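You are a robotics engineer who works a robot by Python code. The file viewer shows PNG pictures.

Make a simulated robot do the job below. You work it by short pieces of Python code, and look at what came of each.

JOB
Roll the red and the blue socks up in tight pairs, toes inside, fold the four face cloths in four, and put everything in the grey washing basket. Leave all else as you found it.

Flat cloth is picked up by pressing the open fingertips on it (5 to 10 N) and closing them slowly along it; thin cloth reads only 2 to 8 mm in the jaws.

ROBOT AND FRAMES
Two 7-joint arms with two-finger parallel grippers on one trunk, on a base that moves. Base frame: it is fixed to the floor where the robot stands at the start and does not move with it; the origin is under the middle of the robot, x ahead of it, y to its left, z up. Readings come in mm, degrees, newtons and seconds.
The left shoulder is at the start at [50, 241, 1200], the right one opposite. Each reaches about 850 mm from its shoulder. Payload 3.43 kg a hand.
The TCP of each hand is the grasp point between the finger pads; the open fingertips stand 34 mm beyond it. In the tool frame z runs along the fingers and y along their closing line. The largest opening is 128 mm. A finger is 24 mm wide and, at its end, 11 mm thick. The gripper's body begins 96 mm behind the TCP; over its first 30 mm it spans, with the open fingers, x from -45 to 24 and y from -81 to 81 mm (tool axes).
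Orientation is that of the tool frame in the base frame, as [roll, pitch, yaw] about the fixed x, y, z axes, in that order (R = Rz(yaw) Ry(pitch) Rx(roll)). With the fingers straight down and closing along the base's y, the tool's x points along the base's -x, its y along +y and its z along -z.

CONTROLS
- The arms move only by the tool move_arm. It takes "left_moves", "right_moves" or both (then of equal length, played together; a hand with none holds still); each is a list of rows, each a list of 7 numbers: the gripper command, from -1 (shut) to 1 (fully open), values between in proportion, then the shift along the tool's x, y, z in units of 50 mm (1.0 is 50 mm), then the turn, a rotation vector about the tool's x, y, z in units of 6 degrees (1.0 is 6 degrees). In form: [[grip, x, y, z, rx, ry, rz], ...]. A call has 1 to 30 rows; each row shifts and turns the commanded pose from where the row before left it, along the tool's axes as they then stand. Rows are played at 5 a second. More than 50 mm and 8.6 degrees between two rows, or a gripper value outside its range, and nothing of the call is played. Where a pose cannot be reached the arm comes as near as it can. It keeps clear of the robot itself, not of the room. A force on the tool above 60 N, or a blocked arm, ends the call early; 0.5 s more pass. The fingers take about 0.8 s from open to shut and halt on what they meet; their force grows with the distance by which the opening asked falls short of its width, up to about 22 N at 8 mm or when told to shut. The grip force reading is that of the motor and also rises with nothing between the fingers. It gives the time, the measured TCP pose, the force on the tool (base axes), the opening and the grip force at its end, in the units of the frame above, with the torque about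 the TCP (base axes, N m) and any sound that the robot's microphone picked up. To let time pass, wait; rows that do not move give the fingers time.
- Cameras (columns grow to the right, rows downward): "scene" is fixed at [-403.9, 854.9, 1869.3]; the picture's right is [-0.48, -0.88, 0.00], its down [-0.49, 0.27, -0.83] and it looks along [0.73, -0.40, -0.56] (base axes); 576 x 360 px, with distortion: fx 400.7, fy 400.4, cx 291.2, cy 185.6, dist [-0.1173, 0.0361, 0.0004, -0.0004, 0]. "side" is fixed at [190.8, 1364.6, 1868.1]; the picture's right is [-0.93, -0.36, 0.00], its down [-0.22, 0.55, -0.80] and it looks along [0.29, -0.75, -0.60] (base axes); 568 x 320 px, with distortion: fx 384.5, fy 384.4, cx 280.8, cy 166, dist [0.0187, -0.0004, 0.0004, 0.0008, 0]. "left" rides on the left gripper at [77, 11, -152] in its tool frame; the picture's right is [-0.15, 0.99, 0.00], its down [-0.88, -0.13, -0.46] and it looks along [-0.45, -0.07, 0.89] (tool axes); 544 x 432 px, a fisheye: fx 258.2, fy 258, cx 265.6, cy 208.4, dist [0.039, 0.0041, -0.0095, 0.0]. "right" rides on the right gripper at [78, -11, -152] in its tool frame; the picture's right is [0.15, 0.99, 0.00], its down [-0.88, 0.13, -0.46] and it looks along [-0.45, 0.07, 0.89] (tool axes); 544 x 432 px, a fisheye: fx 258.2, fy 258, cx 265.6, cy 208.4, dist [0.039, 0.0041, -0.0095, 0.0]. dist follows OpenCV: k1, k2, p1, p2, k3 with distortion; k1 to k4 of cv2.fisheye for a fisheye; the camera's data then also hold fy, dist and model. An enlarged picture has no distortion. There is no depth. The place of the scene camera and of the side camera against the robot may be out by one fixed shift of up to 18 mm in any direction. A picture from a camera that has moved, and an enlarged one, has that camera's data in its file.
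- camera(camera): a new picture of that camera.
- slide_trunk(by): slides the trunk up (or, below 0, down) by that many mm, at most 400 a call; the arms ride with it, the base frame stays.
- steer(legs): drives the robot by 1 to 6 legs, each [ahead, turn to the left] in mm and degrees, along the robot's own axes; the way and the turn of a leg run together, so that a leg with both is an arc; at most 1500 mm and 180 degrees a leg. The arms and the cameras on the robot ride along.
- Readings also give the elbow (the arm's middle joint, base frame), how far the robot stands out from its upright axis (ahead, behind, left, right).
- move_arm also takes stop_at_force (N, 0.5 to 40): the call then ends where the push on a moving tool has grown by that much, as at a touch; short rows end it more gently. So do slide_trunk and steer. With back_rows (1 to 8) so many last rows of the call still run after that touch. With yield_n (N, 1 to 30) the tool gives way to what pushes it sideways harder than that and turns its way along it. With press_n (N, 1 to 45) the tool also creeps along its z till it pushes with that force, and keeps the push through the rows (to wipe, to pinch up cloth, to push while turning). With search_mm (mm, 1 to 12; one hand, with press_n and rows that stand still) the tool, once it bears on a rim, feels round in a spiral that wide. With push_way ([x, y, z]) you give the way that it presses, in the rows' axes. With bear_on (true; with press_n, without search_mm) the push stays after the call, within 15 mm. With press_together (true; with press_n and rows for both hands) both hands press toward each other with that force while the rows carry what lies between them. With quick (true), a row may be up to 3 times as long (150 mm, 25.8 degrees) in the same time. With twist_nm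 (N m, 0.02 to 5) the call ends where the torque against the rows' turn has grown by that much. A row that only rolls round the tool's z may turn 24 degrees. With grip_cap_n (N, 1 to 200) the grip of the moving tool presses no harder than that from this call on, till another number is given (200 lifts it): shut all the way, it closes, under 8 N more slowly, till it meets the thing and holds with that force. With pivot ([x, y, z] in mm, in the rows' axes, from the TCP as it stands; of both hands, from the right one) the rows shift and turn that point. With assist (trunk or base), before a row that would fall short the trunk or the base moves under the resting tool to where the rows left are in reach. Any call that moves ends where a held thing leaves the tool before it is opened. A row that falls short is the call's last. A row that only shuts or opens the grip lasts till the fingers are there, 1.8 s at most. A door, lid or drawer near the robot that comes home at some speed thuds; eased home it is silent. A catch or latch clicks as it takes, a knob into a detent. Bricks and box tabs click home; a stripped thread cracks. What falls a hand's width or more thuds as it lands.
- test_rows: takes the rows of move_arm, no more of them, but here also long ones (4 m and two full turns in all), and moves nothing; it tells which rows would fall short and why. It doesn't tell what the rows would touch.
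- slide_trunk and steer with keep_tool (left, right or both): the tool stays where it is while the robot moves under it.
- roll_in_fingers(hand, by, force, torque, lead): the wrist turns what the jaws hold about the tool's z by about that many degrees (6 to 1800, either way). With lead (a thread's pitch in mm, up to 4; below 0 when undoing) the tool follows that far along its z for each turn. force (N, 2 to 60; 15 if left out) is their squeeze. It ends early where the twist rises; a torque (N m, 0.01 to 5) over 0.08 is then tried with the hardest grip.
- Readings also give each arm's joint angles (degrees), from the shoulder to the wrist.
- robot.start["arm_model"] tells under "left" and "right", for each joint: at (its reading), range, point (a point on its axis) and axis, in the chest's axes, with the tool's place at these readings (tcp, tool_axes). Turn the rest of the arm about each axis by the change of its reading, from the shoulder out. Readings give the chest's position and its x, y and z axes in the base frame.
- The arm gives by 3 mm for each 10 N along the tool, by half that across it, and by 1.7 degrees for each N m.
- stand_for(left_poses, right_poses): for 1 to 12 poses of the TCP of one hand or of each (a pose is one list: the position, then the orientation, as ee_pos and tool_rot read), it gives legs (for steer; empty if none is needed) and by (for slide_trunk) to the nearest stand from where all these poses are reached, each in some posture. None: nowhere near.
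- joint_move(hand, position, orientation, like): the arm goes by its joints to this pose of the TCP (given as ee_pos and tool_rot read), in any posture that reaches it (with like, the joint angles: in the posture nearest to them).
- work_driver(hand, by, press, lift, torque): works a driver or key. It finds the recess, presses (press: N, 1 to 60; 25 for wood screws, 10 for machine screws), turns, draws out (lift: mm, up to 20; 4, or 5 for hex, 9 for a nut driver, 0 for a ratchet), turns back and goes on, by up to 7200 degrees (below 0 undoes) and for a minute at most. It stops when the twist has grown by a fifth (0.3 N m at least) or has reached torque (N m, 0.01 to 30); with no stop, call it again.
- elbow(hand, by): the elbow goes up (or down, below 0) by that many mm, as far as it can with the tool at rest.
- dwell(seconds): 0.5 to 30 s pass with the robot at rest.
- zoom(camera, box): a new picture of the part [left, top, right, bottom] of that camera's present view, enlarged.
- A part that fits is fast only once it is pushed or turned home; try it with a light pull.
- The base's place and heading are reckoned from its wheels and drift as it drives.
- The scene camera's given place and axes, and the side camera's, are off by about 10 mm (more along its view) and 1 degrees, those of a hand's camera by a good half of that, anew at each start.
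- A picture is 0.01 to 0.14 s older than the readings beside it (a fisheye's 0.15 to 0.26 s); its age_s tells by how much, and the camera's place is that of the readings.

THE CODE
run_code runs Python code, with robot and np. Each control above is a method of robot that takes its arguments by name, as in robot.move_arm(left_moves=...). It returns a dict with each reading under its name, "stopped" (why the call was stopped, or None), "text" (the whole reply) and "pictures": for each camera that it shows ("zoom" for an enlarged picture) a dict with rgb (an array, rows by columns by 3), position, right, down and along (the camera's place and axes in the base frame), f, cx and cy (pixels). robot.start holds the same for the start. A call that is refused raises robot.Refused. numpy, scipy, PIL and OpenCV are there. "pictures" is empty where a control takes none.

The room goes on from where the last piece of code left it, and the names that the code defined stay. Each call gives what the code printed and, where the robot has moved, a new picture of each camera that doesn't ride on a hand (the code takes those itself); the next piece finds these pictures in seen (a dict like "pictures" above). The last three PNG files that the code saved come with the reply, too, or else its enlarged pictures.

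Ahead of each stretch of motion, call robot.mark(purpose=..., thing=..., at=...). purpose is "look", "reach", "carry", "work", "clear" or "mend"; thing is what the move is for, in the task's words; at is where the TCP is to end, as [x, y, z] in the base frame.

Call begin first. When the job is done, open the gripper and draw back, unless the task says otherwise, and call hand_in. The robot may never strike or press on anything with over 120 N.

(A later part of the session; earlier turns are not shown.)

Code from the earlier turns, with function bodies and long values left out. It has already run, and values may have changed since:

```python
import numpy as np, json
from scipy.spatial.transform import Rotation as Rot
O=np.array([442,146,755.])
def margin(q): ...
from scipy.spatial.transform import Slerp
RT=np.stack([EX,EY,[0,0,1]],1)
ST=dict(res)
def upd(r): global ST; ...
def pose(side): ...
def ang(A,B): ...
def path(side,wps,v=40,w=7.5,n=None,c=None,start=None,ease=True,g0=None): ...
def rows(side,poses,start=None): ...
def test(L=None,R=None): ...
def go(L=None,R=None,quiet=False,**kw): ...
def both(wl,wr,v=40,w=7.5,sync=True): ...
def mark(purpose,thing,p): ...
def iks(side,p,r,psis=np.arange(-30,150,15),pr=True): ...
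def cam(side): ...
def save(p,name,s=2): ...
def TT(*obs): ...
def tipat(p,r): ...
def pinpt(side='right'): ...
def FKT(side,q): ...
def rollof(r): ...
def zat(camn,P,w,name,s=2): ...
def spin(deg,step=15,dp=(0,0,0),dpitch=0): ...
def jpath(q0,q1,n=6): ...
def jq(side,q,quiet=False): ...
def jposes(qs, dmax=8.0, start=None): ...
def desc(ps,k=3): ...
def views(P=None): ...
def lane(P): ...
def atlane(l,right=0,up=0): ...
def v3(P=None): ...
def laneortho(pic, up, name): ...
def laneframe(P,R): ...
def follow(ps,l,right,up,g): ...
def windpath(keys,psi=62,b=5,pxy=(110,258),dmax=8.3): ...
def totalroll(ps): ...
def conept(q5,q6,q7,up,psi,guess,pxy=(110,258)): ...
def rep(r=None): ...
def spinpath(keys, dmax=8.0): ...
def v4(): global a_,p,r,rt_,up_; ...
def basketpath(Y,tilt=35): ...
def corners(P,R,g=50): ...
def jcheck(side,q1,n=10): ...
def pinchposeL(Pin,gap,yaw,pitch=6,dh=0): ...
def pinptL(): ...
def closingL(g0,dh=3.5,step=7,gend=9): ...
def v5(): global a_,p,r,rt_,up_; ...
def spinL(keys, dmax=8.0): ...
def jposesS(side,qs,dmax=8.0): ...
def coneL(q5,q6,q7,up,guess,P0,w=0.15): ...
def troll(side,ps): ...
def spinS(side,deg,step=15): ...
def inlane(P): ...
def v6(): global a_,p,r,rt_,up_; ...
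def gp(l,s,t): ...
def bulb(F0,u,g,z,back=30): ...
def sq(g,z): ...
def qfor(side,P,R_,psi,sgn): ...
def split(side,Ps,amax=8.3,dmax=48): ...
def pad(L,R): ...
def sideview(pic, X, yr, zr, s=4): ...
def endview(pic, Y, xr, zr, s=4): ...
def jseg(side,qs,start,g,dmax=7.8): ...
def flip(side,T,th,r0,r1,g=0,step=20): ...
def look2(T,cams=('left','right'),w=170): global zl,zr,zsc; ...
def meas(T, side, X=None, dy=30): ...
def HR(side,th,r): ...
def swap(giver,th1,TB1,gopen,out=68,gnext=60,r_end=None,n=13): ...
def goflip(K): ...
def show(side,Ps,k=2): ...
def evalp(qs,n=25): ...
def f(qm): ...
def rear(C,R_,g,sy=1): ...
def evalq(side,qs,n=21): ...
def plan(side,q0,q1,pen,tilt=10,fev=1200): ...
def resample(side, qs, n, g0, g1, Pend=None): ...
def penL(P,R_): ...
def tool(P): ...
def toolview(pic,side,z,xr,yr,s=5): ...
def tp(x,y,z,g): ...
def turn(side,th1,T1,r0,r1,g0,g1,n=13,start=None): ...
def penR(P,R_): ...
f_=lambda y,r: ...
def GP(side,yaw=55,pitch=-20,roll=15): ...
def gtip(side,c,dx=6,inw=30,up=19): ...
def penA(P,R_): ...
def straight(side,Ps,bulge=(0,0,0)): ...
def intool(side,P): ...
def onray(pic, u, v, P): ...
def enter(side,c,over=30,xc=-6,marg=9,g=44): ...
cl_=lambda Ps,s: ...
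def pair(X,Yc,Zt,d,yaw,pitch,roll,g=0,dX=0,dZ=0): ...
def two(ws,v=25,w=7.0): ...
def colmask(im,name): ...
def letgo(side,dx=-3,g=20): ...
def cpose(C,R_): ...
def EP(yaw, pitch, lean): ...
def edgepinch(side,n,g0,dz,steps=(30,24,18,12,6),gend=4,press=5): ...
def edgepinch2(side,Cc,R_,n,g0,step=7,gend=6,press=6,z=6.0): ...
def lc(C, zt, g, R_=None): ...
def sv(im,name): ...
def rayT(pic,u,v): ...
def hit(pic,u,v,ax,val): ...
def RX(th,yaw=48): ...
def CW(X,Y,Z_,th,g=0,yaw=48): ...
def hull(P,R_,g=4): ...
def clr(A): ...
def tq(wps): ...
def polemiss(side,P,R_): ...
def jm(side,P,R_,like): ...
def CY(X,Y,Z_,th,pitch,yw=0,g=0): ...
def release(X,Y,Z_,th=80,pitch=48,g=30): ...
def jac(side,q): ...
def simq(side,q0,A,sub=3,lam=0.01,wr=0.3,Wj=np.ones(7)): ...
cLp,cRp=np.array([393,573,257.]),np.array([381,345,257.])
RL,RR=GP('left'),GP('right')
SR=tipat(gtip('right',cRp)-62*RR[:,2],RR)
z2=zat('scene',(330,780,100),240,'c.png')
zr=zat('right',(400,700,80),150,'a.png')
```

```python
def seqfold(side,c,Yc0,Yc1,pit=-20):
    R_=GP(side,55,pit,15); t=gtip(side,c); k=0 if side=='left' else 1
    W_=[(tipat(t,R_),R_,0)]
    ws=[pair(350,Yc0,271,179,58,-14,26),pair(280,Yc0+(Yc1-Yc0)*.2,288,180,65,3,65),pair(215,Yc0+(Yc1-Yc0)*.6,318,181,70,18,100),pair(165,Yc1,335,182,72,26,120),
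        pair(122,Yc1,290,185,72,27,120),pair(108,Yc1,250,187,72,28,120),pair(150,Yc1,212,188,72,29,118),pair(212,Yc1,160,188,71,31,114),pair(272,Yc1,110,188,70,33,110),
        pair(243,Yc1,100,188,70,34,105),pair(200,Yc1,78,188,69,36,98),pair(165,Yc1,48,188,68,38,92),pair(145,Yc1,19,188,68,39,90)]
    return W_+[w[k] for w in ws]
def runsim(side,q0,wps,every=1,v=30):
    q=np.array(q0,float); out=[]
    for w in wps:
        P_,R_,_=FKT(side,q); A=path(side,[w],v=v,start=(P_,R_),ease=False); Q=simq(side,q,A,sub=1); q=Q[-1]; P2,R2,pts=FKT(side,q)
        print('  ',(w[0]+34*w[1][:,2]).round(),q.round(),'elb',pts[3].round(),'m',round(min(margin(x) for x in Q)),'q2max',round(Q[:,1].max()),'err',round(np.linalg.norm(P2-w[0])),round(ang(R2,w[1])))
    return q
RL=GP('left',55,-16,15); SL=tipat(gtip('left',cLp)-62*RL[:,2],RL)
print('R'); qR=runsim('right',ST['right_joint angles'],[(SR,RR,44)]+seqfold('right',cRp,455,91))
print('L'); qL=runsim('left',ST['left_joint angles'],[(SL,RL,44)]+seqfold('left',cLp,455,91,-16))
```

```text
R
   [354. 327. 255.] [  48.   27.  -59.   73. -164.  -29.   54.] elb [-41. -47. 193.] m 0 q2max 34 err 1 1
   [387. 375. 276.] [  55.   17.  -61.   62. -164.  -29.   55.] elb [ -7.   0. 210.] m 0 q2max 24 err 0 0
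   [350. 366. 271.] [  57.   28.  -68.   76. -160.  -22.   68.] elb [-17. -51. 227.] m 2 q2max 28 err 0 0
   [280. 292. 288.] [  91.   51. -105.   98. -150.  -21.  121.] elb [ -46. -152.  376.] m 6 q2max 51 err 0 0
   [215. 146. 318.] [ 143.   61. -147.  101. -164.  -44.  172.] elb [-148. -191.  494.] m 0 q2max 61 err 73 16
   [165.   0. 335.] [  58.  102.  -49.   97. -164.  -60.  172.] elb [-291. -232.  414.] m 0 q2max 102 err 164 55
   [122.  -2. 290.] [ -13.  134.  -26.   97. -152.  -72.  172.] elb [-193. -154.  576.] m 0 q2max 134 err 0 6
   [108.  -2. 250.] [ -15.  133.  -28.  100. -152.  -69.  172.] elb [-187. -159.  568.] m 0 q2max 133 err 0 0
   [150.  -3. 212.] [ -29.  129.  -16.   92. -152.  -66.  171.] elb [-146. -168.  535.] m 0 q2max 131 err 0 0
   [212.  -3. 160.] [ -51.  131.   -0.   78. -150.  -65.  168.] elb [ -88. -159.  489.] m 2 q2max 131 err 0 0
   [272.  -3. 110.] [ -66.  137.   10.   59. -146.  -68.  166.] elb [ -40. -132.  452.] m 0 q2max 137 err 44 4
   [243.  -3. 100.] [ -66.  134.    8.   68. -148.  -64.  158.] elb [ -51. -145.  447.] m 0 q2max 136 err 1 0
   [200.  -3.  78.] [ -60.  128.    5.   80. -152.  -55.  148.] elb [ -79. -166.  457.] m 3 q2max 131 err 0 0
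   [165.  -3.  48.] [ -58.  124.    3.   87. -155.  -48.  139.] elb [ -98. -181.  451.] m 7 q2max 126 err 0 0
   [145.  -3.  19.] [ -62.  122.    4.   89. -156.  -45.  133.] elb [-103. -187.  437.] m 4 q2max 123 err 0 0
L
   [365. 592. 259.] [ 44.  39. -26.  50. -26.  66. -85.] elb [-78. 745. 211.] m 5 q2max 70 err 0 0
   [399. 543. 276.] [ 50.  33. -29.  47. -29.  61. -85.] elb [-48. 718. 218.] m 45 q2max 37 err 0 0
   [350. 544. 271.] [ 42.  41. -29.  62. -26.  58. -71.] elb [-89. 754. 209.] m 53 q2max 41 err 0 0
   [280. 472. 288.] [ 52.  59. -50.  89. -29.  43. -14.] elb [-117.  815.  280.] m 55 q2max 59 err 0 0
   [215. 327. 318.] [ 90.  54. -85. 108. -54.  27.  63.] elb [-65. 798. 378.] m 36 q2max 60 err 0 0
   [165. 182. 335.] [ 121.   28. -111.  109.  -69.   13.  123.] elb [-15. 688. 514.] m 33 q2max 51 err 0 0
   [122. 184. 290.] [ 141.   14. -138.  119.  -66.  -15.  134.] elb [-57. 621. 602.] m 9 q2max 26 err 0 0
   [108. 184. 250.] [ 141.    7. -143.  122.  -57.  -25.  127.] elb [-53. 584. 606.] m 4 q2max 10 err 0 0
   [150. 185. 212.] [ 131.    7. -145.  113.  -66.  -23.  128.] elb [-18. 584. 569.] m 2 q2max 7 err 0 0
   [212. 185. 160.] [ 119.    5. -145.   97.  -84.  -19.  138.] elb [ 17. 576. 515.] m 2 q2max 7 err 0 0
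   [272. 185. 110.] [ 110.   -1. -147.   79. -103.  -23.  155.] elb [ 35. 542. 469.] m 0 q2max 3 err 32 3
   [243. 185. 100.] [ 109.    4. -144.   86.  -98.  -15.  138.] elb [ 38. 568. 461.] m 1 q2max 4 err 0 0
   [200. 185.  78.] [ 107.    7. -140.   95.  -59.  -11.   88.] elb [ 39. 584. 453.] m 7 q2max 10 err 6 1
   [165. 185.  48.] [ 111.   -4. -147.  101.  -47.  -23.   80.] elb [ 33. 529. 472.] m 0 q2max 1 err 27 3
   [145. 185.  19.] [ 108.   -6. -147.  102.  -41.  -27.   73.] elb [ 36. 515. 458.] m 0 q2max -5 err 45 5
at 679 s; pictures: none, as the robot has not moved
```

```python
SQ=seqfold('left',cLp,455,91,-16)
for k in (4,6,9,13):
    so=iks('left',SQ[k][0],SQ[k][1],[45,60,75,90,105],pr=False); print((SQ[k][0]+34*SQ[k][1][:,2]).round()); 
    for ps,q,E in so:
        if margin(q)>5: print('    ',ps,q.round(),round(margin(q)))
print(robot.test_rows(left_moves=rows('left',[(SL,RL,44)]+SQ))['text'])
SQR=seqfold('right',cRp,455,91)
for k in (0,3,4,6,9,13):
    so=iks('right',SQR[k][0],SQR[k][1],[45,60,75,90,105],pr=False); print((SQR[k][0]+34*SQR[k][1][:,2]).round()); 
    for ps,q,E in so:
        if margin(q)>5 and q[5]>0: print('    ',ps,q.round(),round(margin(q)))
```

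```text
[165. 182. 335.]
     45 [ 59.  10. -38. 109.  65. -75. -60.] 33
     45 [  59.   10.  -38.  109. -115.   75.  120.] 33
     60 [ 68.  19. -49. 109.  72. -63. -55.] 35
     60 [  68.   19.  -49.  109. -108.   63.  125.] 35
     75 [ 79.  26. -62. 109.  78. -51. -51.] 35
     75 [  79.   26.  -62.  109. -102.   51.  129.] 35
     90 [ 91.  30. -77. 109.  85. -39. -49.] 35
     90 [ 91.  30. -77. 109. -95.  39. 131.] 35
     105 [105.  31. -93. 109.  93. -27. -48.] 35
     105 [105.  31. -93. 109. -87.  27. 132.] 35
[108. 184. 250.]
     45 [ 45.  14. -43. 122.  55. -73. -57.] 22
     45 [  45.   14.  -43.  122. -125.   73.  123.] 22
     60 [ 55.  23. -54. 122.  59. -62. -49.] 22
     60 [  55.   23.  -54.  122. -121.   62.  131.] 22
     75 [ 68.  29. -67. 122.  62. -50. -41.] 22
     75 [  68.   29.  -67.  122. -118.   50.  139.] 22
     90 [ 82.  32. -82. 122.  62. -38. -33.] 22
     90 [  82.   32.  -82.  122. -118.   38.  147.] 22
     105 [ 97.  32. -98. 122.  59. -27. -20.] 22
     105 [  97.   32.  -98.  122. -121.   27.  160.] 12
[272. 185. 110.]
     45 [  48.    9.  -47.   79.   66.  -56. -100.] 32
     45 [  48.    9.  -47.   79. -114.   56.   80.] 32
     60 [ 56.  15. -60.  79.  75. -47. -96.] 38
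     60 [  56.   15.  -60.   79. -105.   47.   84.] 38
     75 [ 65.  18. -74.  79.  85. -37. -93.] 41
     75 [ 65.  18. -74.  79. -95.  37.  87.] 41
     90 [ 75.  19. -89.  79.  96. -28. -93.] 42
     90 [ 75.  19. -89.  79. -84.  28.  87.] 42
     105 [  85.   18. -104.   79.  113.  -18.  -99.] 41
     105 [  85.   18. -104.   79.  -67.   18.   81.] 41
[145. 185.  19.]
     45 [  30.   15.  -54.  101.   43.  -56. -102.] 38
     45 [  30.   15.  -54.  101. -137.   56.   78.] 27
     60 [ 41.  20. -67. 101.  46. -48. -91.] 43
     60 [  41.   20.  -67.  101. -134.   48.   89.] 30
     75 [ 52.  24. -81. 101.  47. -39. -79.] 43
     75 [  52.   24.  -81.  101. -133.   39.  101.] 31
     90 [ 65.  24. -96. 101.  44. -31. -65.] 43
     90 [  65.   24.  -96.  101. -136.   31.  115.] 28
     105 [  77.   21. -110.  101.   36.  -23.  -45.] 37
     105 [  77.   21. -110.  101. -144.   23.  135.] 20
left hand would fall short: row 6, 7, 8, 9, 10, 11, 12, 13, 14, 15 (row 6: the arm would meet the other arm; short by 102.0 mm and 13.0 degrees; another posture of the arm reaches the last pose; with assist the robot looks for a place from which the rows are in reach)
[387. 375. 276.]
     45 [  48.   12.  -45.   62.  -14.   29. -107.] 35
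     60 [  54.   17.  -60.   62.   13.   29. -124.] 40
     75 [  61.   20.  -75.   62.   38.   32. -137.] 35
     90 [  69.   21.  -91.   62.   58.   38. -147.] 25
     105 [  77.   20. -107.   62.   75.   45. -151.] 21
[215. 146. 318.]
     45 [ 42.  55. -18. 100. -63.  67.  56.] 44
     60 [ 52.  65. -37. 100. -50.  58.  49.] 44
     75 [ 78.  72. -70. 100. -35.  50.  38.] 44
     90 [ 115.   72. -116.  100.  -15.   45.   24.] 31
     105 [-43. 116.  33. 100.   6.  44.   7.] 23
[165.   0. 335.]
     45 [ 41.  71. -11.  87. -50.  88.  65.] 27
     60 [ 58.  80. -38.  87. -38.  80.  57.] 35
     75 [ 130.   83. -121.   87.  -26.   75.   48.] 26
     75 [-50.  97.  59.  87. -26.  75.  48.] 16
     90 [-18. 106.  17.  87. -12.  72.  38.] 41
     105 [-14. 116.   1.  87.   2.  71.  27.] 31
[108.  -2. 250.]
     45 [ -1.  66.  24. 100. -55.  87.  60.] 28
     60 [-17.  76.  29. 100. -44.  78.  53.] 37
     75 [ 111.   96. -109.  100.  -32.   71.   43.] 38
     90 [ 27. 100. -36. 100. -19.  66.  32.] 44
     105 [  6. 110. -25. 100.  -4.  64.  19.] 37
[272.  -3. 110.]
     45 [ 44.  49. -25.  59. -72.  84.  31.] 31
     60 [ 51.  55. -44.  59. -58.  77.  28.] 38
     75 [ 62.  59. -66.  59. -44.  71.  23.] 44
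     90 [ 76.  61. -92.  59. -28.  67.  16.] 48
     105 [  90.   59. -117.   59.  -12.   64.    9.] 30
[145.  -3.  19.]
     45 [  2.  50.   5.  89. -82.  79.  15.] 36
     60 [  2.  60.  -6.  89. -70.  69.  12.] 46
     75 [  8.  70. -22.  89. -58.  59.   7.] 55
     90 [ 32.  78. -57.  89. -42.  51.  -1.] 55
     105 [  84.   79. -119.   89.  -23.   45.  -13.] 28
at 679 s; pictures: scene, side
```

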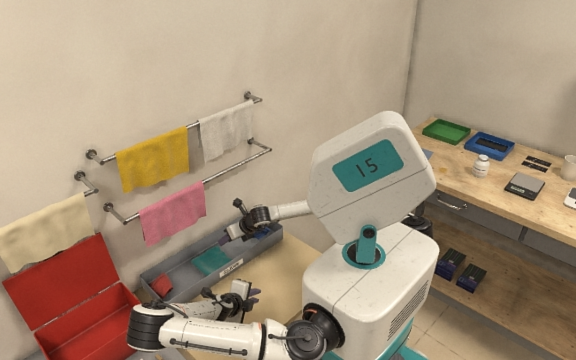

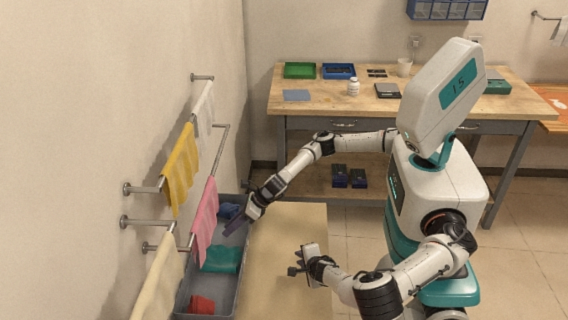

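```python
for psi in (0,25):
    print('R',psi); q0=qfor('right',SR,RR,psi,1); runsim('right',q0,SQR+[lc((172,-19),8,20)])
for psi in (0,):
    print('L',psi); q0=qfor('left',SL,RL,psi,1); runsim('left',q0,SQ)
```

```text
R 0
   [387. 375. 276.] [ 38.  -8.  -4.  62. -76.  46. -80.] elb [-54. 123. 148.] m 15 q2max -5 err 0 0
   [350. 366. 271.] [ 33.  -1. -12.  76. -83.  44. -51.] elb [-73.  84. 128.] m 18 q2max -1 err 0 0
   [280. 292. 288.] [ 34.  21. -15.  98. -91.  56.  21.] elb [-79. -31. 147.] m 27 q2max 21 err 0 0
   [215. 146. 318.] [ 38.  43.  -4. 100. -75.  79.  61.] elb [-102. -136.  211.] m 36 q2max 43 err 0 0
   [165.   0. 335.] [ 39.  60.   3.  87. -62.  97.  71.] elb [-145. -193.  269.] m 18 q2max 60 err 0 0
   [122.  -2. 290.] [ 16.  61.  19.  97. -60.  95.  69.] elb [-198. -198.  242.] m 19 q2max 61 err 0 0
   [108.  -2. 250.] [  7.  57.  25. 100. -63.  96.  65.] elb [-218. -189.  219.] m 19 q2max 59 err 0 0
   [150.  -3. 212.] [ 15.  56.  13.  92. -67.  93.  57.] elb [-193. -183.  218.] m 21 q2max 57 err 0 0
   [212.  -3. 160.] [ 28.  50.  -1.  78. -76.  92.  46.] elb [-145. -162.  212.] m 22 q2max 54 err 0 0
   [272.  -3. 110.] [ 41.  43. -10.  59. -84.  91.  32.] elb [ -91. -132.  217.] m 23 q2max 48 err 0 0
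   [243.  -3. 100.] [ 33.  46.  -7.  68. -82.  89.  30.] elb [-122. -144.  204.] m 25 q2max 46 err 0 0
   [200.  -3.  78.] [ 19.  49.  -2.  80. -81.  85.  26.] elb [-172. -159.  192.] m 28 q2max 49 err 0 0
   [165.  -3.  48.] [  7.  50.   3.  87. -81.  81.  20.] elb [-212. -164.  184.] m 32 q2max 50 err 0 0
   [145.  -3.  19.] [  2.  50.   5.  89. -82.  79.  15.] elb [-232. -162.  178.] m 35 q2max 50 err 0 0
   [181. -27.  18.] [ -1.  28.  21.  65. -60.  78. -14.] elb [-244.  -76.  106.] m 37 q2max 46 err 0 0
R 25
   [387. 375. 276.] [ 41.   3. -25.  62. -48.  35. -89.] elb [-40.  66. 156.] m 26 q2max 8 err 0 0
   [350. 366. 271.] [ 40.  16. -36.  76. -50.  27. -64.] elb [-51.   4. 157.] m 32 q2max 16 err 0 0
   [280. 292. 288.] [ 61.  49. -64.  98. -40.  23.  -3.] elb [ -63. -145.  279.] m 46 q2max 49 err 0 0
   [215. 146. 318.] [ 80.  73. -73. 100. -33.  49.  37.] elb [-146. -214.  363.] m 41 q2max 73 err 0 0
   [165.   0. 335.] [ 87.  83. -72.  87. -32.  78.  53.] elb [-202. -230.  380.] m 37 q2max 83 err 0 0
   [122.  -2. 290.] [ 82.  93. -76.  97. -30.  73.  46.] elb [-251. -235.  381.] m 39 q2max 93 err 0 0
   [108.  -2. 250.] [ 79.  96. -80. 100. -29.  69.  40.] elb [-266. -235.  383.] m 44 q2max 96 err 0 0
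   [150.  -3. 212.] [ 77.  87. -82.  92. -30.  67.  35.] elb [-222. -233.  372.] m 47 q2max 91 err 0 0
   [212.  -3. 160.] [ 74.  75. -84.  78. -32.  66.  27.] elb [-159. -218.  352.] m 48 q2max 83 err 0 0
   [272.  -3. 110.] [ 72.  61. -85.  59. -33.  68.  18.] elb [ -96. -185.  327.] m 47 q2max 70 err 0 0
   [243.  -3. 100.] [ 70.  67. -85.  68. -33.  64.  14.] elb [-123. -201.  330.] m 49 q2max 67 err 0 0
   [200.  -3.  78.] [ 66.  74. -85.  80. -34.  57.   7.] elb [-162. -217.  336.] m 54 q2max 74 err 0 0
   [165.  -3.  48.] [ 61.  79. -86.  87. -35.  51.  -1.] elb [-187. -225.  340.] m 57 q2max 79 err 0 0
   [145.  -3.  19.] [ 58.  80. -88.  89. -33.  48.  -7.] elb [-193. -226.  338.] m 55 q2max 80 err 0 0
   [181. -27.  18.] [ 28.  66. -78.  65.  30.  66. -58.] elb [-186. -200.  252.] m 49 q2max 80 err 0 0
L 0
   [399. 543. 276.] [ 47.  17.  10.  47. -70.  73. -73.] elb [-33. 655. 190.] m 39 q2max 21 err 0 0
   [350. 544. 271.] [ 38.  20.  10.  62. -69.  74. -55.] elb [-70. 669. 160.] m 41 q2max 20 err 0 0
   [280. 472. 288.] [ 33.  30.  -2.  89. -76.  69.  10.] elb [-100.  714.  163.] m 43 q2max 30 err 0 0
   [215. 327. 318.] [ 46.  29. -23. 108. -95.  67.  78.] elb [-51. 704. 201.] m 36 q2max 32 err 0 0
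   [165. 182. 335.] [  60.   11.  -39.  109. -114.   73.  121.] elb [ 12. 608. 238.] m 33 q2max 27 err 0 0
   [122. 184. 290.] [  53.   14.  -43.  119. -120.   73.  125.] elb [-11. 622. 205.] m 25 q2max 14 err 0 0
   [108. 184. 250.] [  47.   16.  -45.  122. -124.   70.  125.] elb [-31. 632. 183.] m 22 q2max 16 err 0 0
   [150. 185. 212.] [  46.   17.  -47.  113. -121.   65.  114.] elb [-35. 635. 179.] m 26 q2max 17 err 0 0
   [212. 185. 160.] [  47.   15.  -49.   97. -117.   58.   98.] elb [-30. 625. 181.] m 36 q2max 17 err 0 0
   [272. 185. 110.] [  50.   11.  -50.   79. -112.   54.   81.] elb [-17. 600. 190.] m 34 q2max 14 err 0 0
   [243. 185. 100.] [  48.   13.  -52.   86. -116.   53.   82.] elb [-28. 614. 180.] m 35 q2max 13 err 0 0
   [200. 185.  78.] [  44.   16.  -56.   95. -123.   53.   85.] elb [-45. 629. 166.] m 38 q2max 16 err 0 0
   [165. 185.  48.] [  40.   18.  -60.  100. -131.   53.   86.] elb [-61. 638. 154.] m 33 q2max 18 err 0 0
   [145. 185.  19.] [  37.   19.  -62.  101. -135.   51.   85.] elb [-75. 641. 143.] m 29 q2max 19 err 0 0
at 679 s; pictures: none, as the robot has not moved
```

```python
def jcl(side,q1,n=12,g=30,q0=None):
    q0=np.array(ST[side+'_joint angles'],float) if q0 is None else np.array(q0,float)
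    for t in np.linspace(0,1,n+1):
        P_,R_,pts=FKT(side,q0+(np.array(q1)-q0)*t); c=hull(P_,R_,g); hi=c[c[:,2]>240]; ov=c[c[:,0]>305]
        print(round(t,2),(P_+34*R_[:,2]).round(),'z',R_[:,2].round(2),'x',R_[:,0].round(2),'minZ',c[:,2].min().round(),'minZ X>305',ov[:,2].min().round() if len(ov) else None,'maxX above 240',hi[:,0].max().round() if len(hi) else None,'wrist',pts[5].round())
qRs=qfor('right',SR,RR,6,1); qLs=qfor('left',SL,RL,10,1); print(qRs.round(),qLs.round())
jcl('right',qRs); jcl('left',qLs)
```

```text
[ 30.   0.  -8.  73. -70.  45. -77.] [ 41.  26.   4.  49. -58.  74. -75.]
0.0 [388. 280. 100.] z [ 0.67  0.13 -0.73] x [ 0.74 -0.12  0.66] minZ 88.0 minZ X>305 88.0 maxX above 240 348.0 wrist [206. 245. 297.]
0.08 [365. 322.  93.] z [ 0.59  0.26 -0.76] x [ 0.79 -0.01  0.61] minZ 80.0 minZ X>305 80.0 maxX above 240 349.0 wrist [206. 251. 299.]
0.17 [342. 361.  93.] z [ 0.5   0.4  -0.77] x [0.81 0.09 0.58] minZ 79.0 minZ X>305 79.0 maxX above 240 348.0 wrist [206. 254. 300.]
0.25 [322. 396. 102.] z [ 0.42  0.53 -0.73] x [0.8  0.17 0.58] minZ 85.0 minZ X>305 85.0 maxX above 240 344.0 wrist [208. 252. 300.]
0.33 [306. 425. 117.] z [ 0.35  0.66 -0.67] x [0.76 0.22 0.61] minZ 99.0 minZ X>305 99.0 maxX above 240 339.0 wrist [211. 248. 297.]
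0.42 [294. 447. 138.] z [ 0.3   0.77 -0.57] x [0.7  0.23 0.67] minZ 118.0 minZ X>305 134.0 maxX above 240 335.0 wrist [214. 240. 292.]
0.5 [288. 460. 162.] z [ 0.26  0.85 -0.45] x [0.63 0.2  0.75] minZ 141.0 minZ X>305 159.0 maxX above 240 330.0 wrist [217. 229. 284.]
0.58 [288. 463. 188.] z [ 0.25  0.92 -0.31] x [0.56 0.13 0.82] minZ 166.0 minZ X>305 171.0 maxX above 240 327.0 wrist [220. 216. 273.]
0.67 [294. 456. 213.] z [ 0.26  0.95 -0.17] x [0.48 0.02 0.88] minZ 179.0 minZ X>305 179.0 maxX above 240 324.0 wrist [222. 200. 258.]
0.75 [305. 439. 234.] z [ 0.3   0.95 -0.02] x [ 0.38 -0.1   0.92] minZ 184.0 minZ X>305 184.0 maxX above 240 320.0 wrist [223. 182. 239.]
0.83 [320. 411. 249.] z [0.37 0.92 0.12] x [ 0.27 -0.23  0.93] minZ 173.0 minZ X>305 176.0 maxX above 240 346.0 wrist [221. 162. 217.]
0.92 [337. 374. 257.] z [0.45 0.86 0.24] x [ 0.15 -0.34  0.93] minZ 156.0 minZ X>305 160.0 maxX above 240 362.0 wrist [217. 141. 191.]
1.0 [354. 327. 255.] z [0.54 0.77 0.34] x [ 0.02 -0.42  0.91] minZ 134.0 minZ X>305 145.0 maxX above 240 376.0 wrist [208. 119. 162.]
0.0 [121. 360.  73.] z [ 0.29 -0.72 -0.63] x [0.93 0.38 0.  ] minZ 53.0 minZ X>305 None maxX above 240 110.0 wrist [ 41. 555. 242.]
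0.08 [144. 313. 110.] z [ 0.26 -0.79 -0.55] x [0.97 0.21 0.15] minZ 87.0 minZ X>305 None maxX above 240 197.0 wrist [ 75. 527. 259.]
0.17 [167. 275. 153.] z [ 0.23 -0.85 -0.47] x [0.95 0.08 0.32] minZ 128.0 minZ X>305 None maxX above 240 228.0 wrist [106. 505. 280.]
0.25 [190. 248. 201.] z [ 0.21 -0.9  -0.39] x [ 0.88 -0.    0.48] minZ 174.0 minZ X>305 None maxX above 240 257.0 wrist [135. 491. 305.]
0.33 [216. 236. 249.] z [ 0.2  -0.93 -0.3 ] x [ 0.78 -0.03  0.62] minZ 216.0 minZ X>305 None maxX above 240 279.0 wrist [162. 487. 330.]
0.42 [243. 239. 295.] z [ 0.21 -0.95 -0.21] x [ 0.67 -0.02  0.74] minZ 255.0 minZ X>305 None maxX above 240 298.0 wrist [188. 497. 353.]
0.5 [273. 259. 334.] z [ 0.23 -0.97 -0.13] x [0.55 0.02 0.83] minZ 288.0 minZ X>305 327.0 maxX above 240 321.0 wrist [212. 519. 368.]
0.58 [304. 294. 362.] z [ 0.26 -0.96 -0.04] x [0.44 0.08 0.89] minZ 311.0 minZ X>305 311.0 maxX above 240 349.0 wrist [233. 554. 373.]
0.67 [333. 343. 374.] z [ 0.31 -0.95  0.03] x [0.34 0.14 0.93] minZ 315.0 minZ X>305 315.0 maxX above 240 372.0 wrist [249. 599. 365.]
0.75 [357. 401. 370.] z [ 0.36 -0.93  0.1 ] x [0.25 0.21 0.94] minZ 299.0 minZ X>305 299.0 maxX above 240 387.0 wrist [258. 651. 342.]
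0.83 [372. 465. 348.] z [ 0.42 -0.89  0.17] x [0.18 0.26 0.95] minZ 265.0 minZ X>305 265.0 maxX above 240 397.0 wrist [257. 706. 302.]
0.92 [375. 530. 310.] z [ 0.49 -0.84  0.22] x [0.12 0.32 0.94] minZ 215.0 minZ X>305 215.0 maxX above 240 399.0 wrist [244. 758. 249.]
1.0 [365. 592. 259.] z [ 0.55 -0.79  0.28] x [0.06 0.37 0.93] minZ 153.0 minZ X>305 157.0 maxX above 240 387.0 wrist [216. 804. 185.]
at 679 s; pictures: none, as the robot has not moved
```

```python
qR0=np.array(ST['right_joint angles'],float); qL0=np.array(ST['left_joint angles'],float)
qR1=qfor('right',SR,RR,35,1)
qm=plan('right',qR0,qR1,penA,tilt=2,fev=500); n=int(np.ceil(resample('right',[qR0,qm,qR1],None,30,44)))+2; print(qm.round(),n)
n=max(n,18)
AR=resample('right',[qR0,qm,qR1],n,30,44,(SR,RR)); AR2=straight('right',AR,(-25,0,0))
for A_ in (AR,AR2):
    Q=simq('right',qR0,A_,sub=1); print(Q[::3].round(),Q[-1].round())
show('right',AR2,2)
pL,rL=pose('left'); Rm=Slerp([0,1],Rot.from_matrix([rL,RL]))(.5).as_matrix()
AL=path('left',[(tipat((pL+34*rL[:,2]+SL+34*RL[:,2])/2+[-15,0,25],Rm),Rm,32),(SL,RL,44)],n=n); Q=simq('left',qL0,AL,sub=1); print(Q[::3].round(),Q[-1].round()); show('left',AL,2)
t=test(L=AL,R=AR2)
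```

```text
[  58.   26.  -56.   78. -121.   40.   18.] 15
[[  76.   19.  -83.   77. -137.   59.   69.]
 [  74.   26.  -81.   78. -126.   42.   52.]
 [  73.   32.  -82.   78. -110.   25.   27.]
 [  65.   34.  -75.   78.  -77.   19.  -21.]
 [  47.   28.  -49.   76.  -58.   26.  -60.]
 [  37.   18.  -32.   74.  -48.   33.  -81.]] [ 34.  12. -26.  73. -45.  35. -88.]
[[  76.   20.  -83.   79. -137.   60.   70.]
 [  74.   31.  -81.   88. -130.   46.   58.]
 [  73.   37.  -82.   92. -123.   30.   43.]
 [  77.   41.  -90.   90.  -91.   11.    5.]
 [  50.   34.  -55.   84.  -58.   20.  -53.]
 [  37.   20.  -33.   77.  -48.   31.  -79.]] [ 34.  12. -26.  73. -44.  35. -88.]
[384. 282. 105.] z [ 0.67  0.17 -0.73] x [ 0.75 -0.1   0.66] minZ 90.0 maxX 395.0 maxY 335.0
[371. 287. 123.] z [ 0.65  0.34 -0.68] x [ 0.73 -0.03  0.68] minZ 105.0 maxX 388.0 maxY 321.0
[360. 293. 141.] z [ 0.65  0.48 -0.58] x [0.66 0.01 0.75] minZ 121.0 maxX 381.0 maxY 324.0
[351. 298. 159.] z [ 0.63  0.6  -0.49] x [0.57 0.08 0.82] minZ 139.0 maxX 377.0 maxY 328.0
[345. 304. 177.] z [ 0.59  0.7  -0.39] x [0.45 0.11 0.88] minZ 158.0 maxX 375.0 maxY 330.0
[343. 309. 196.] z [ 0.56  0.79 -0.25] x [0.33 0.06 0.94] minZ 176.0 maxX 374.0 maxY 332.0
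[344. 315. 214.] z [ 0.54  0.84 -0.06] x [ 0.21 -0.06  0.98] minZ 174.0 maxX 376.0 maxY 335.0
[347. 320. 232.] z [0.53 0.84 0.12] x [ 0.11 -0.21  0.97] minZ 163.0 maxX 379.0 maxY 341.0
[352. 326. 250.] z [0.54 0.79 0.3 ] x [ 0.04 -0.38  0.92] minZ 153.0 maxX 383.0 maxY 348.0
[[ 111.   46. -144.  123.  -29.   -5.   21.]
 [ 110.   60. -139.  124.  -40.   -4.   13.]
 [  79.   73. -101.  119.  -47.    6.   -1.]
 [  39.   71.  -55.  109.  -25.   17.  -41.]
 [  30.   61.  -37.   93.  -19.   31.  -63.]
 [  36.   48.  -31.   69.  -20.   51.  -79.]] [ 45.  40. -30.  49. -22.  65. -87.]
[126. 366.  81.] z [ 0.32 -0.72 -0.61] x [0.93 0.37 0.04] minZ 52.0 maxX 171.0 maxY 574.0
[149. 394. 113.] z [ 0.42 -0.73 -0.54] x [0.91 0.37 0.21] minZ 81.0 maxX 171.0 maxY 602.0
[174. 421. 142.] z [ 0.5  -0.74 -0.45] x [0.86 0.36 0.36] minZ 109.0 maxX 188.0 maxY 630.0
[200. 448. 169.] z [ 0.56 -0.75 -0.34] x [0.78 0.35 0.51] minZ 134.0 maxX 219.0 maxY 659.0
[228. 476. 191.] z [ 0.61 -0.76 -0.23] x [0.68 0.35 0.64] minZ 151.0 maxX 251.0 maxY 687.0
[257. 503. 211.] z [ 0.63 -0.77 -0.11] x [0.56 0.35 0.75] minZ 159.0 maxX 283.0 maxY 716.0
[288. 530. 229.] z [ 0.63 -0.78  0.01] x [0.42 0.35 0.84] minZ 166.0 maxX 317.0 maxY 745.0
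[321. 558. 244.] z [ 0.61 -0.78  0.13] x [0.26 0.36 0.9 ] minZ 166.0 maxX 351.0 maxY 773.0
[356. 585. 256.] z [ 0.57 -0.79  0.25] x [0.1  0.36 0.93] minZ 166.0 maxX 387.0 maxY 802.0
test 18 rows: every row is in reach
at 679 s; pictures: scene, side
```

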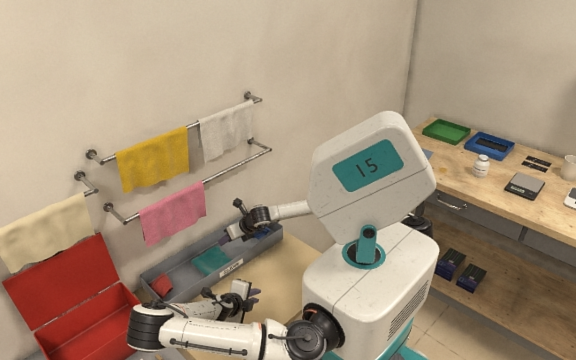

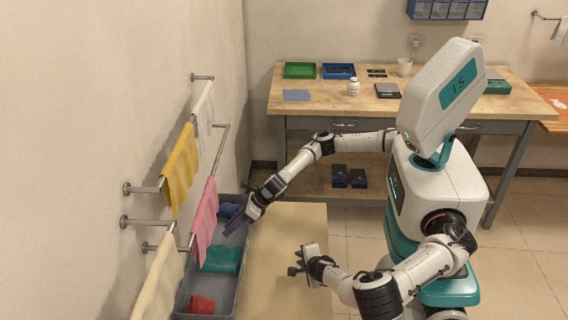

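```python
mark('reach','pink face cloth',SR); r_=go(L=AL,R=AR2)
zl=zat('left',cLp+[0,-10,15],170,'a.png'); zr=zat('right',cRp+[0,10,15],170,'b.png'); z2=zat('scene',(385,460,290),150,'c.png')
print(intool('left',cLp),intool('right',cRp))
```

```text
L p [346.  618.  250.4] z [ 0.55 -0.79  0.28] x [0.06 0.37 0.93] F [-6.4  2.   2.5] gap 43.9 gf 0.0 q [ 46.  41. -34.  50. -18.  64. -88.]
R p [335.9 301.6 243.2] z [0.54 0.77 0.34] x [ 0.02 -0.42  0.91] F [ 4.6 -2.2 -4.9] gap 42.8 gf 0.1 q [ 34.  12. -25.  73. -46.  35. -87.]
t 683.3 stopped None chestz 1131.4 {}
[ -7.6 -15.3  29.2] [-4.6 13.7 28.5]
at 683 s; pictures: scene, side, a.png, b.png, c.png
```

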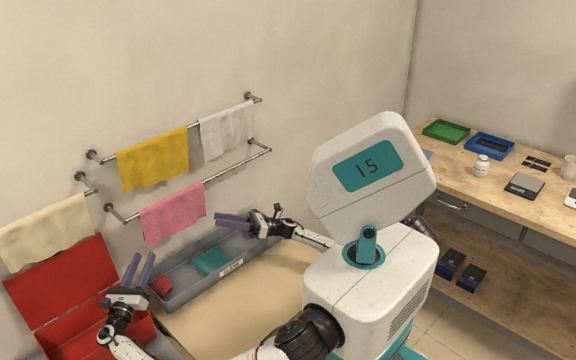

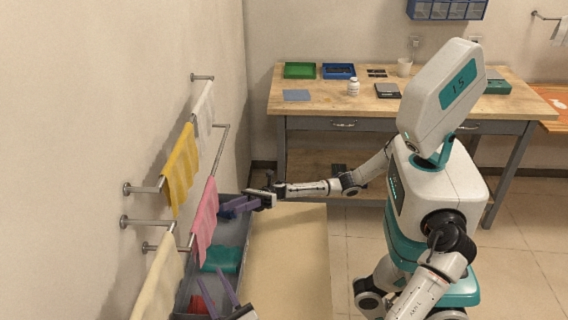

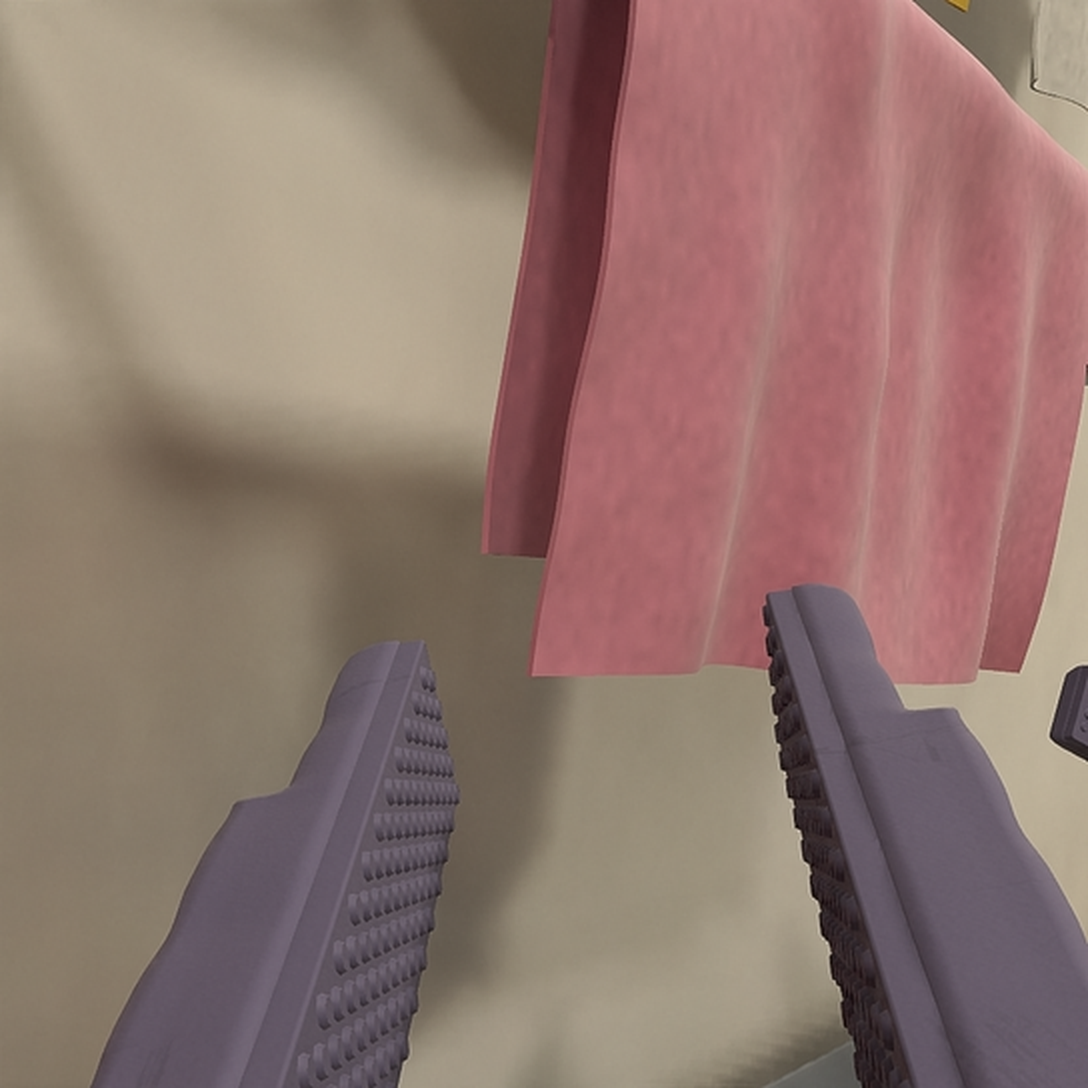

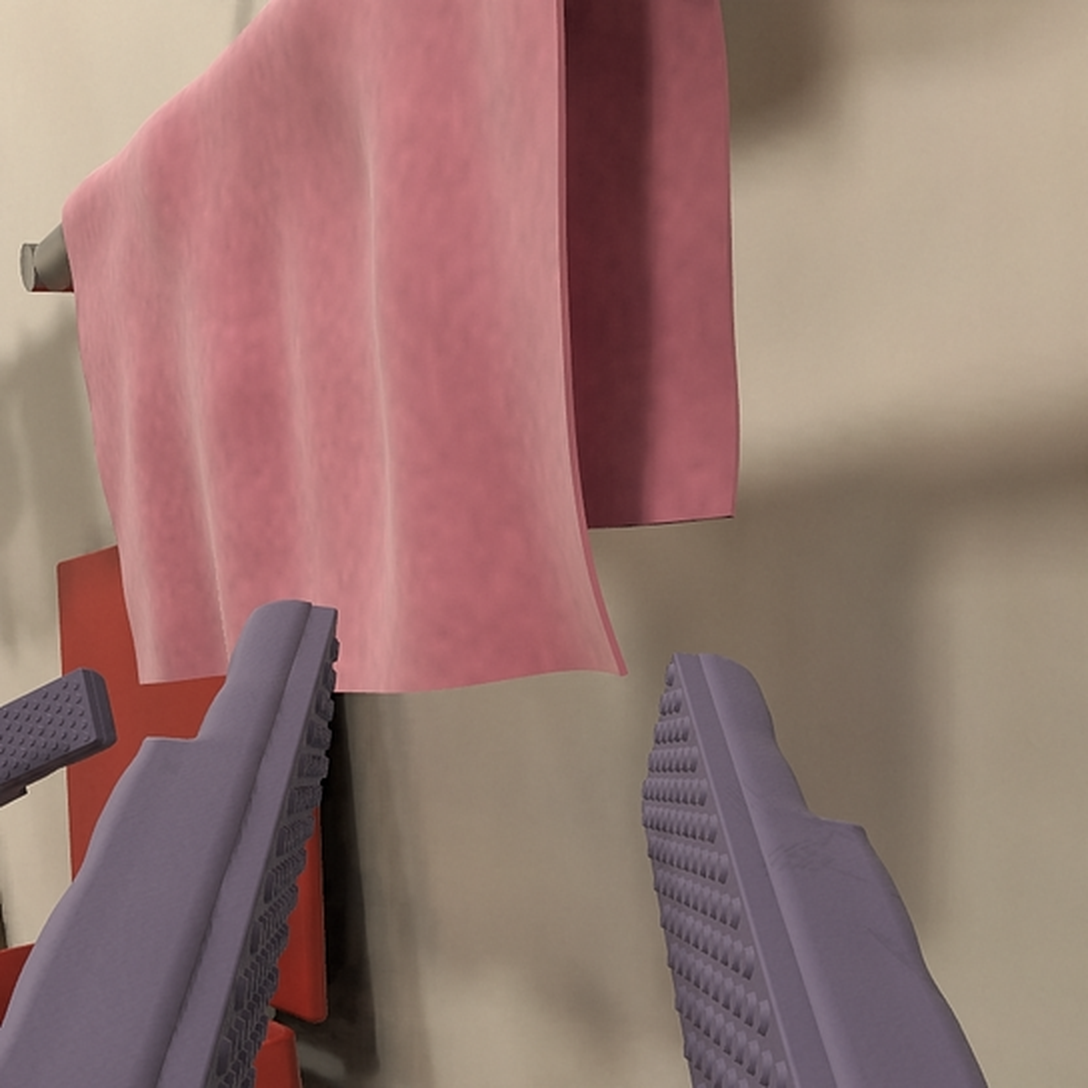

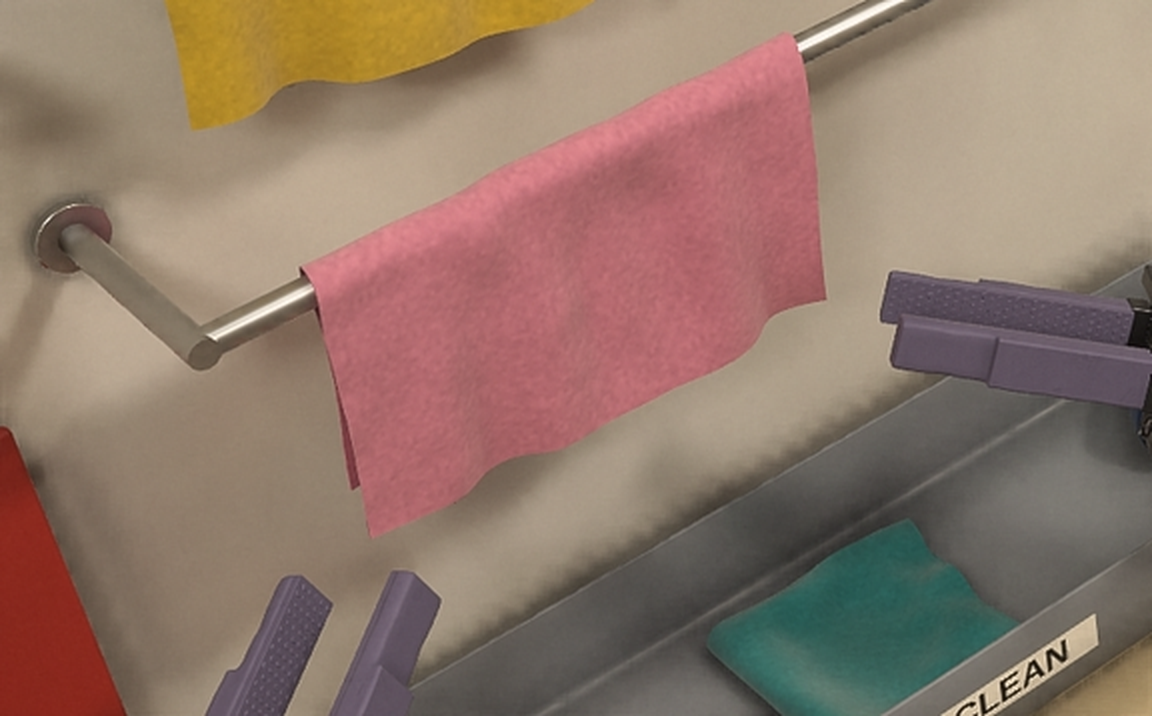

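```python
print('FL',TT((zl,532,676),(zr,140,683)),TT((zl,532,676),(z2,372,537)))
print('FR',TT((zl,1020,672),(zr,626,674)),TT((zr,626,674),(z2,826,299)))
print('BL',TT((zl,484,553),(z2,352,490)))
cL=onray(zl,532,676,TT((zl,532,676),(zr,140,683))[0]); cR=onray(zr,626,674,TT((zl,1020,672),(zr,626,674))[0]); print(cL,cR,intool('left',cL),intool('right',cR))
print('BR',[hit(zr,733,516,0,x) for x in (400,410,420)],'BL',[hit(zl,484,553,0,x) for x in (395,405,415)])
for s,c in (('left',cL),('right',cR)):
    for P_,R_,g in enter(s,c): print(s,(P_+34*R_[:,2]).round())
```

```text
FL (array([390.3, 571.3, 259.1]), [1.1, 1.1]) (array([387.6, 575. , 258.4]), [0.0, 0.0])
FR (array([384.9, 340.1, 256.9]), [0.1, 0.1]) (array([384.5, 341.8, 255.1]), [2.3, 2.3])
BL (array([400.6, 572.9, 275.7]), [0.0, 0.0])
[390.2 571.4 258. ] [384.9 340.1 257. ] [ -7.4 -11.9  29.2] [-2.4 19.3 26.8]
BR [array([400. , 330. , 278.3]), array([410. , 341.1, 279. ]), array([420. , 352.2, 279.6])] BL [array([395. , 580.1, 275.9]), array([405. , 567.1, 275.6]), array([415. , 554. , 275.4])]
left [373. 577. 263.]
left [396. 543. 275.]
right [368. 335. 262.]
right [390. 367. 276.]
at 683 s; pictures: none, as the robot has not moved
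```

```python
def elb(side): return (RT.T@(np.array(ST[side+'_elbow'])-O)).round()
print(elb('left'),elb('right'))
mark('reach','pink face cloth',pose('right')[0])
r_=upd(robot.elbow(hand='right',by=-15)); r_=upd(robot.elbow(hand='left',by=-35)); rep(r_); print(elb('left'),elb('right'))
print(intool('left',cL),intool('right',cR))
```

```text
[-79. 755. 221.] [-75.  23. 132.]
L p [346.  618.1 250. ] z [ 0.55 -0.79  0.27] x [0.06 0.36 0.93] F [-5.8  2.4  2.9] gap 43.9 gf 0.0 q [ 41.  32.  -8.  50. -45.  70. -78.]
R p [336.  301.5 243.4] z [0.54 0.77 0.34] x [ 0.02 -0.42  0.91] F [ 5.  -1.4 -5.3] gap 42.8 gf 0.2 q [ 31.   4. -14.  73. -62.  41. -80.]
t 685.7 stopped None chestz 1131.9 {}
[-72. 718. 190.] [-83.  57. 121.]
[ -7.  -11.6  29.4] [-2.6 19.3 26.7]
at 686 s; pictures: scene, side
```

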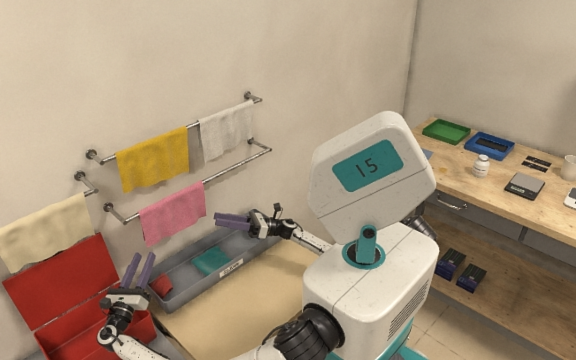

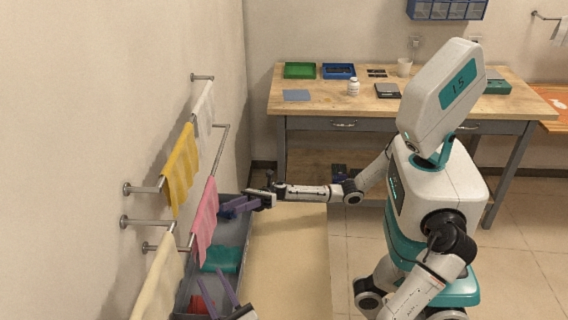

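```python
print('R'); runsim('right',ST['right_joint angles'],SQR[:10:1]); print('L'); runsim('left',ST['left_joint angles'],SQ[:7]+SQ[9:10]+SQ[13:])
EL,ER=enter('left',cL,over=27,xc=1.5),enter('right',cR,over=27,xc=0.5)
AL,AR=both(EL,ER,v=18); t=test(L=AL,R=AR)
mark('reach','pink face cloth',ER[-1][0]); r_=go(L=AL,R=AR)
zl=zat('left',cL+[0,-10,15],150,'a.png'); zr=zat('right',cR+[0,10,15],150,'b.png'); z2=zat('scene',(385,460,290),150,'c.png')
```

```text
R
   [387. 375. 276.] [ 39.  -2. -16.  62. -62.  39. -83.] elb [-48.  92. 149.] m 21 q2max 2 err 0 0
   [350. 366. 271.] [ 36.   9. -25.  76. -67.  34. -56.] elb [-62.  36. 140.] m 26 q2max 9 err 0 0
   [280. 292. 288.] [ 46.  40. -41.  98. -67.  34.  15.] elb [ -72. -115.  217.] m 38 q2max 40 err 0 0
   [215. 146. 318.] [ 53.  66. -38. 100. -50.  57.  49.] elb [-137. -202.  306.] m 41 q2max 66 err 0 0
   [165.   0. 335.] [ 55.  80. -35.  87. -39.  81.  58.] elb [-193. -228.  353.] m 34 q2max 80 err 0 0
   [122.  -2. 290.] [ 43.  94. -40.  97. -26.  71.  44.] elb [-252. -235.  395.] m 37 q2max 94 err 0 0
   [108.  -2. 250.] [ 40.  98. -46. 100. -23.  67.  35.] elb [-265. -234.  408.] m 44 q2max 98 err 0 0
   [150.  -3. 212.] [ 40.  86. -43.  92. -33.  69.  37.] elb [-223. -233.  360.] m 46 q2max 92 err 0 0
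   [212.  -3. 160.] [ 45.  70. -44.  78. -47.  72.  35.] elb [-164. -212.  305.] m 43 q2max 81 err 0 0
   [272.  -3. 110.] [ 52.  56. -47.  59. -56.  76.  27.] elb [-103. -174.  275.] m 39 q2max 66 err 0 0
L
   [399. 543. 276.] [ 47.  26. -11.  47. -48.  65. -78.] elb [-44. 692. 201.] m 45 q2max 30 err 0 0
   [350. 544. 271.] [ 38.  32. -11.  62. -46.  64. -62.] elb [-85. 721. 180.] m 51 q2max 32 err 0 0
   [280. 472. 288.] [ 40.  50. -29.  89. -49.  50.  -1.] elb [-117.  790.  230.] m 55 q2max 50 err 0 0
   [215. 327. 318.] [ 69.  50. -58. 108. -73.  40.  74.] elb [-60. 785. 310.] m 36 q2max 54 err 0 0
   [165. 182. 335.] [ 86.  29. -71. 109. -98.  44. 131.] elb [ 19. 691. 365.] m 33 q2max 48 err 0 0
   [122. 184. 290.] [  82.   31.  -75.  119. -110.   42.  142.] elb [ 11. 703. 345.] m 25 q2max 31 err 0 0
   [108. 184. 250.] [  78.   32.  -78.  122. -118.   42.  145.] elb [  7. 706. 324.] m 22 q2max 32 err 0 0
   [272. 185. 110.] [ 72.  19. -85.  79. -87.  30.  87.] elb [ 23. 643. 287.] m 26 q2max 31 err 0 0
   [145. 185.  19.] [  64.   24.  -95.  101. -135.   31.  114.] elb [ -0. 667. 248.] m 29 q2max 24 err 0 0
test 5 rows: every row is in reach
L p [375.3 569.6 258.2] z [ 0.55 -0.79  0.27] x [0.06 0.36 0.93] F [-6.   3.4  2.2] gap 43.9 gf 0.0 q [ 46.  26. -11.  48. -48.  66. -79.]
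R p [370.  342.  257.9] z [0.54 0.77 0.34] x [ 0.02 -0.42  0.91] F [ 4.6 -3.3 -3.9] gap 42.8 gf 0.1 q [ 39.  -1. -15.  61. -62.  41. -84.]
t 687.2 stopped None chestz 1131.9 {}
at 687 s; pictures: scene, side, a.png, b.png, c.png
```

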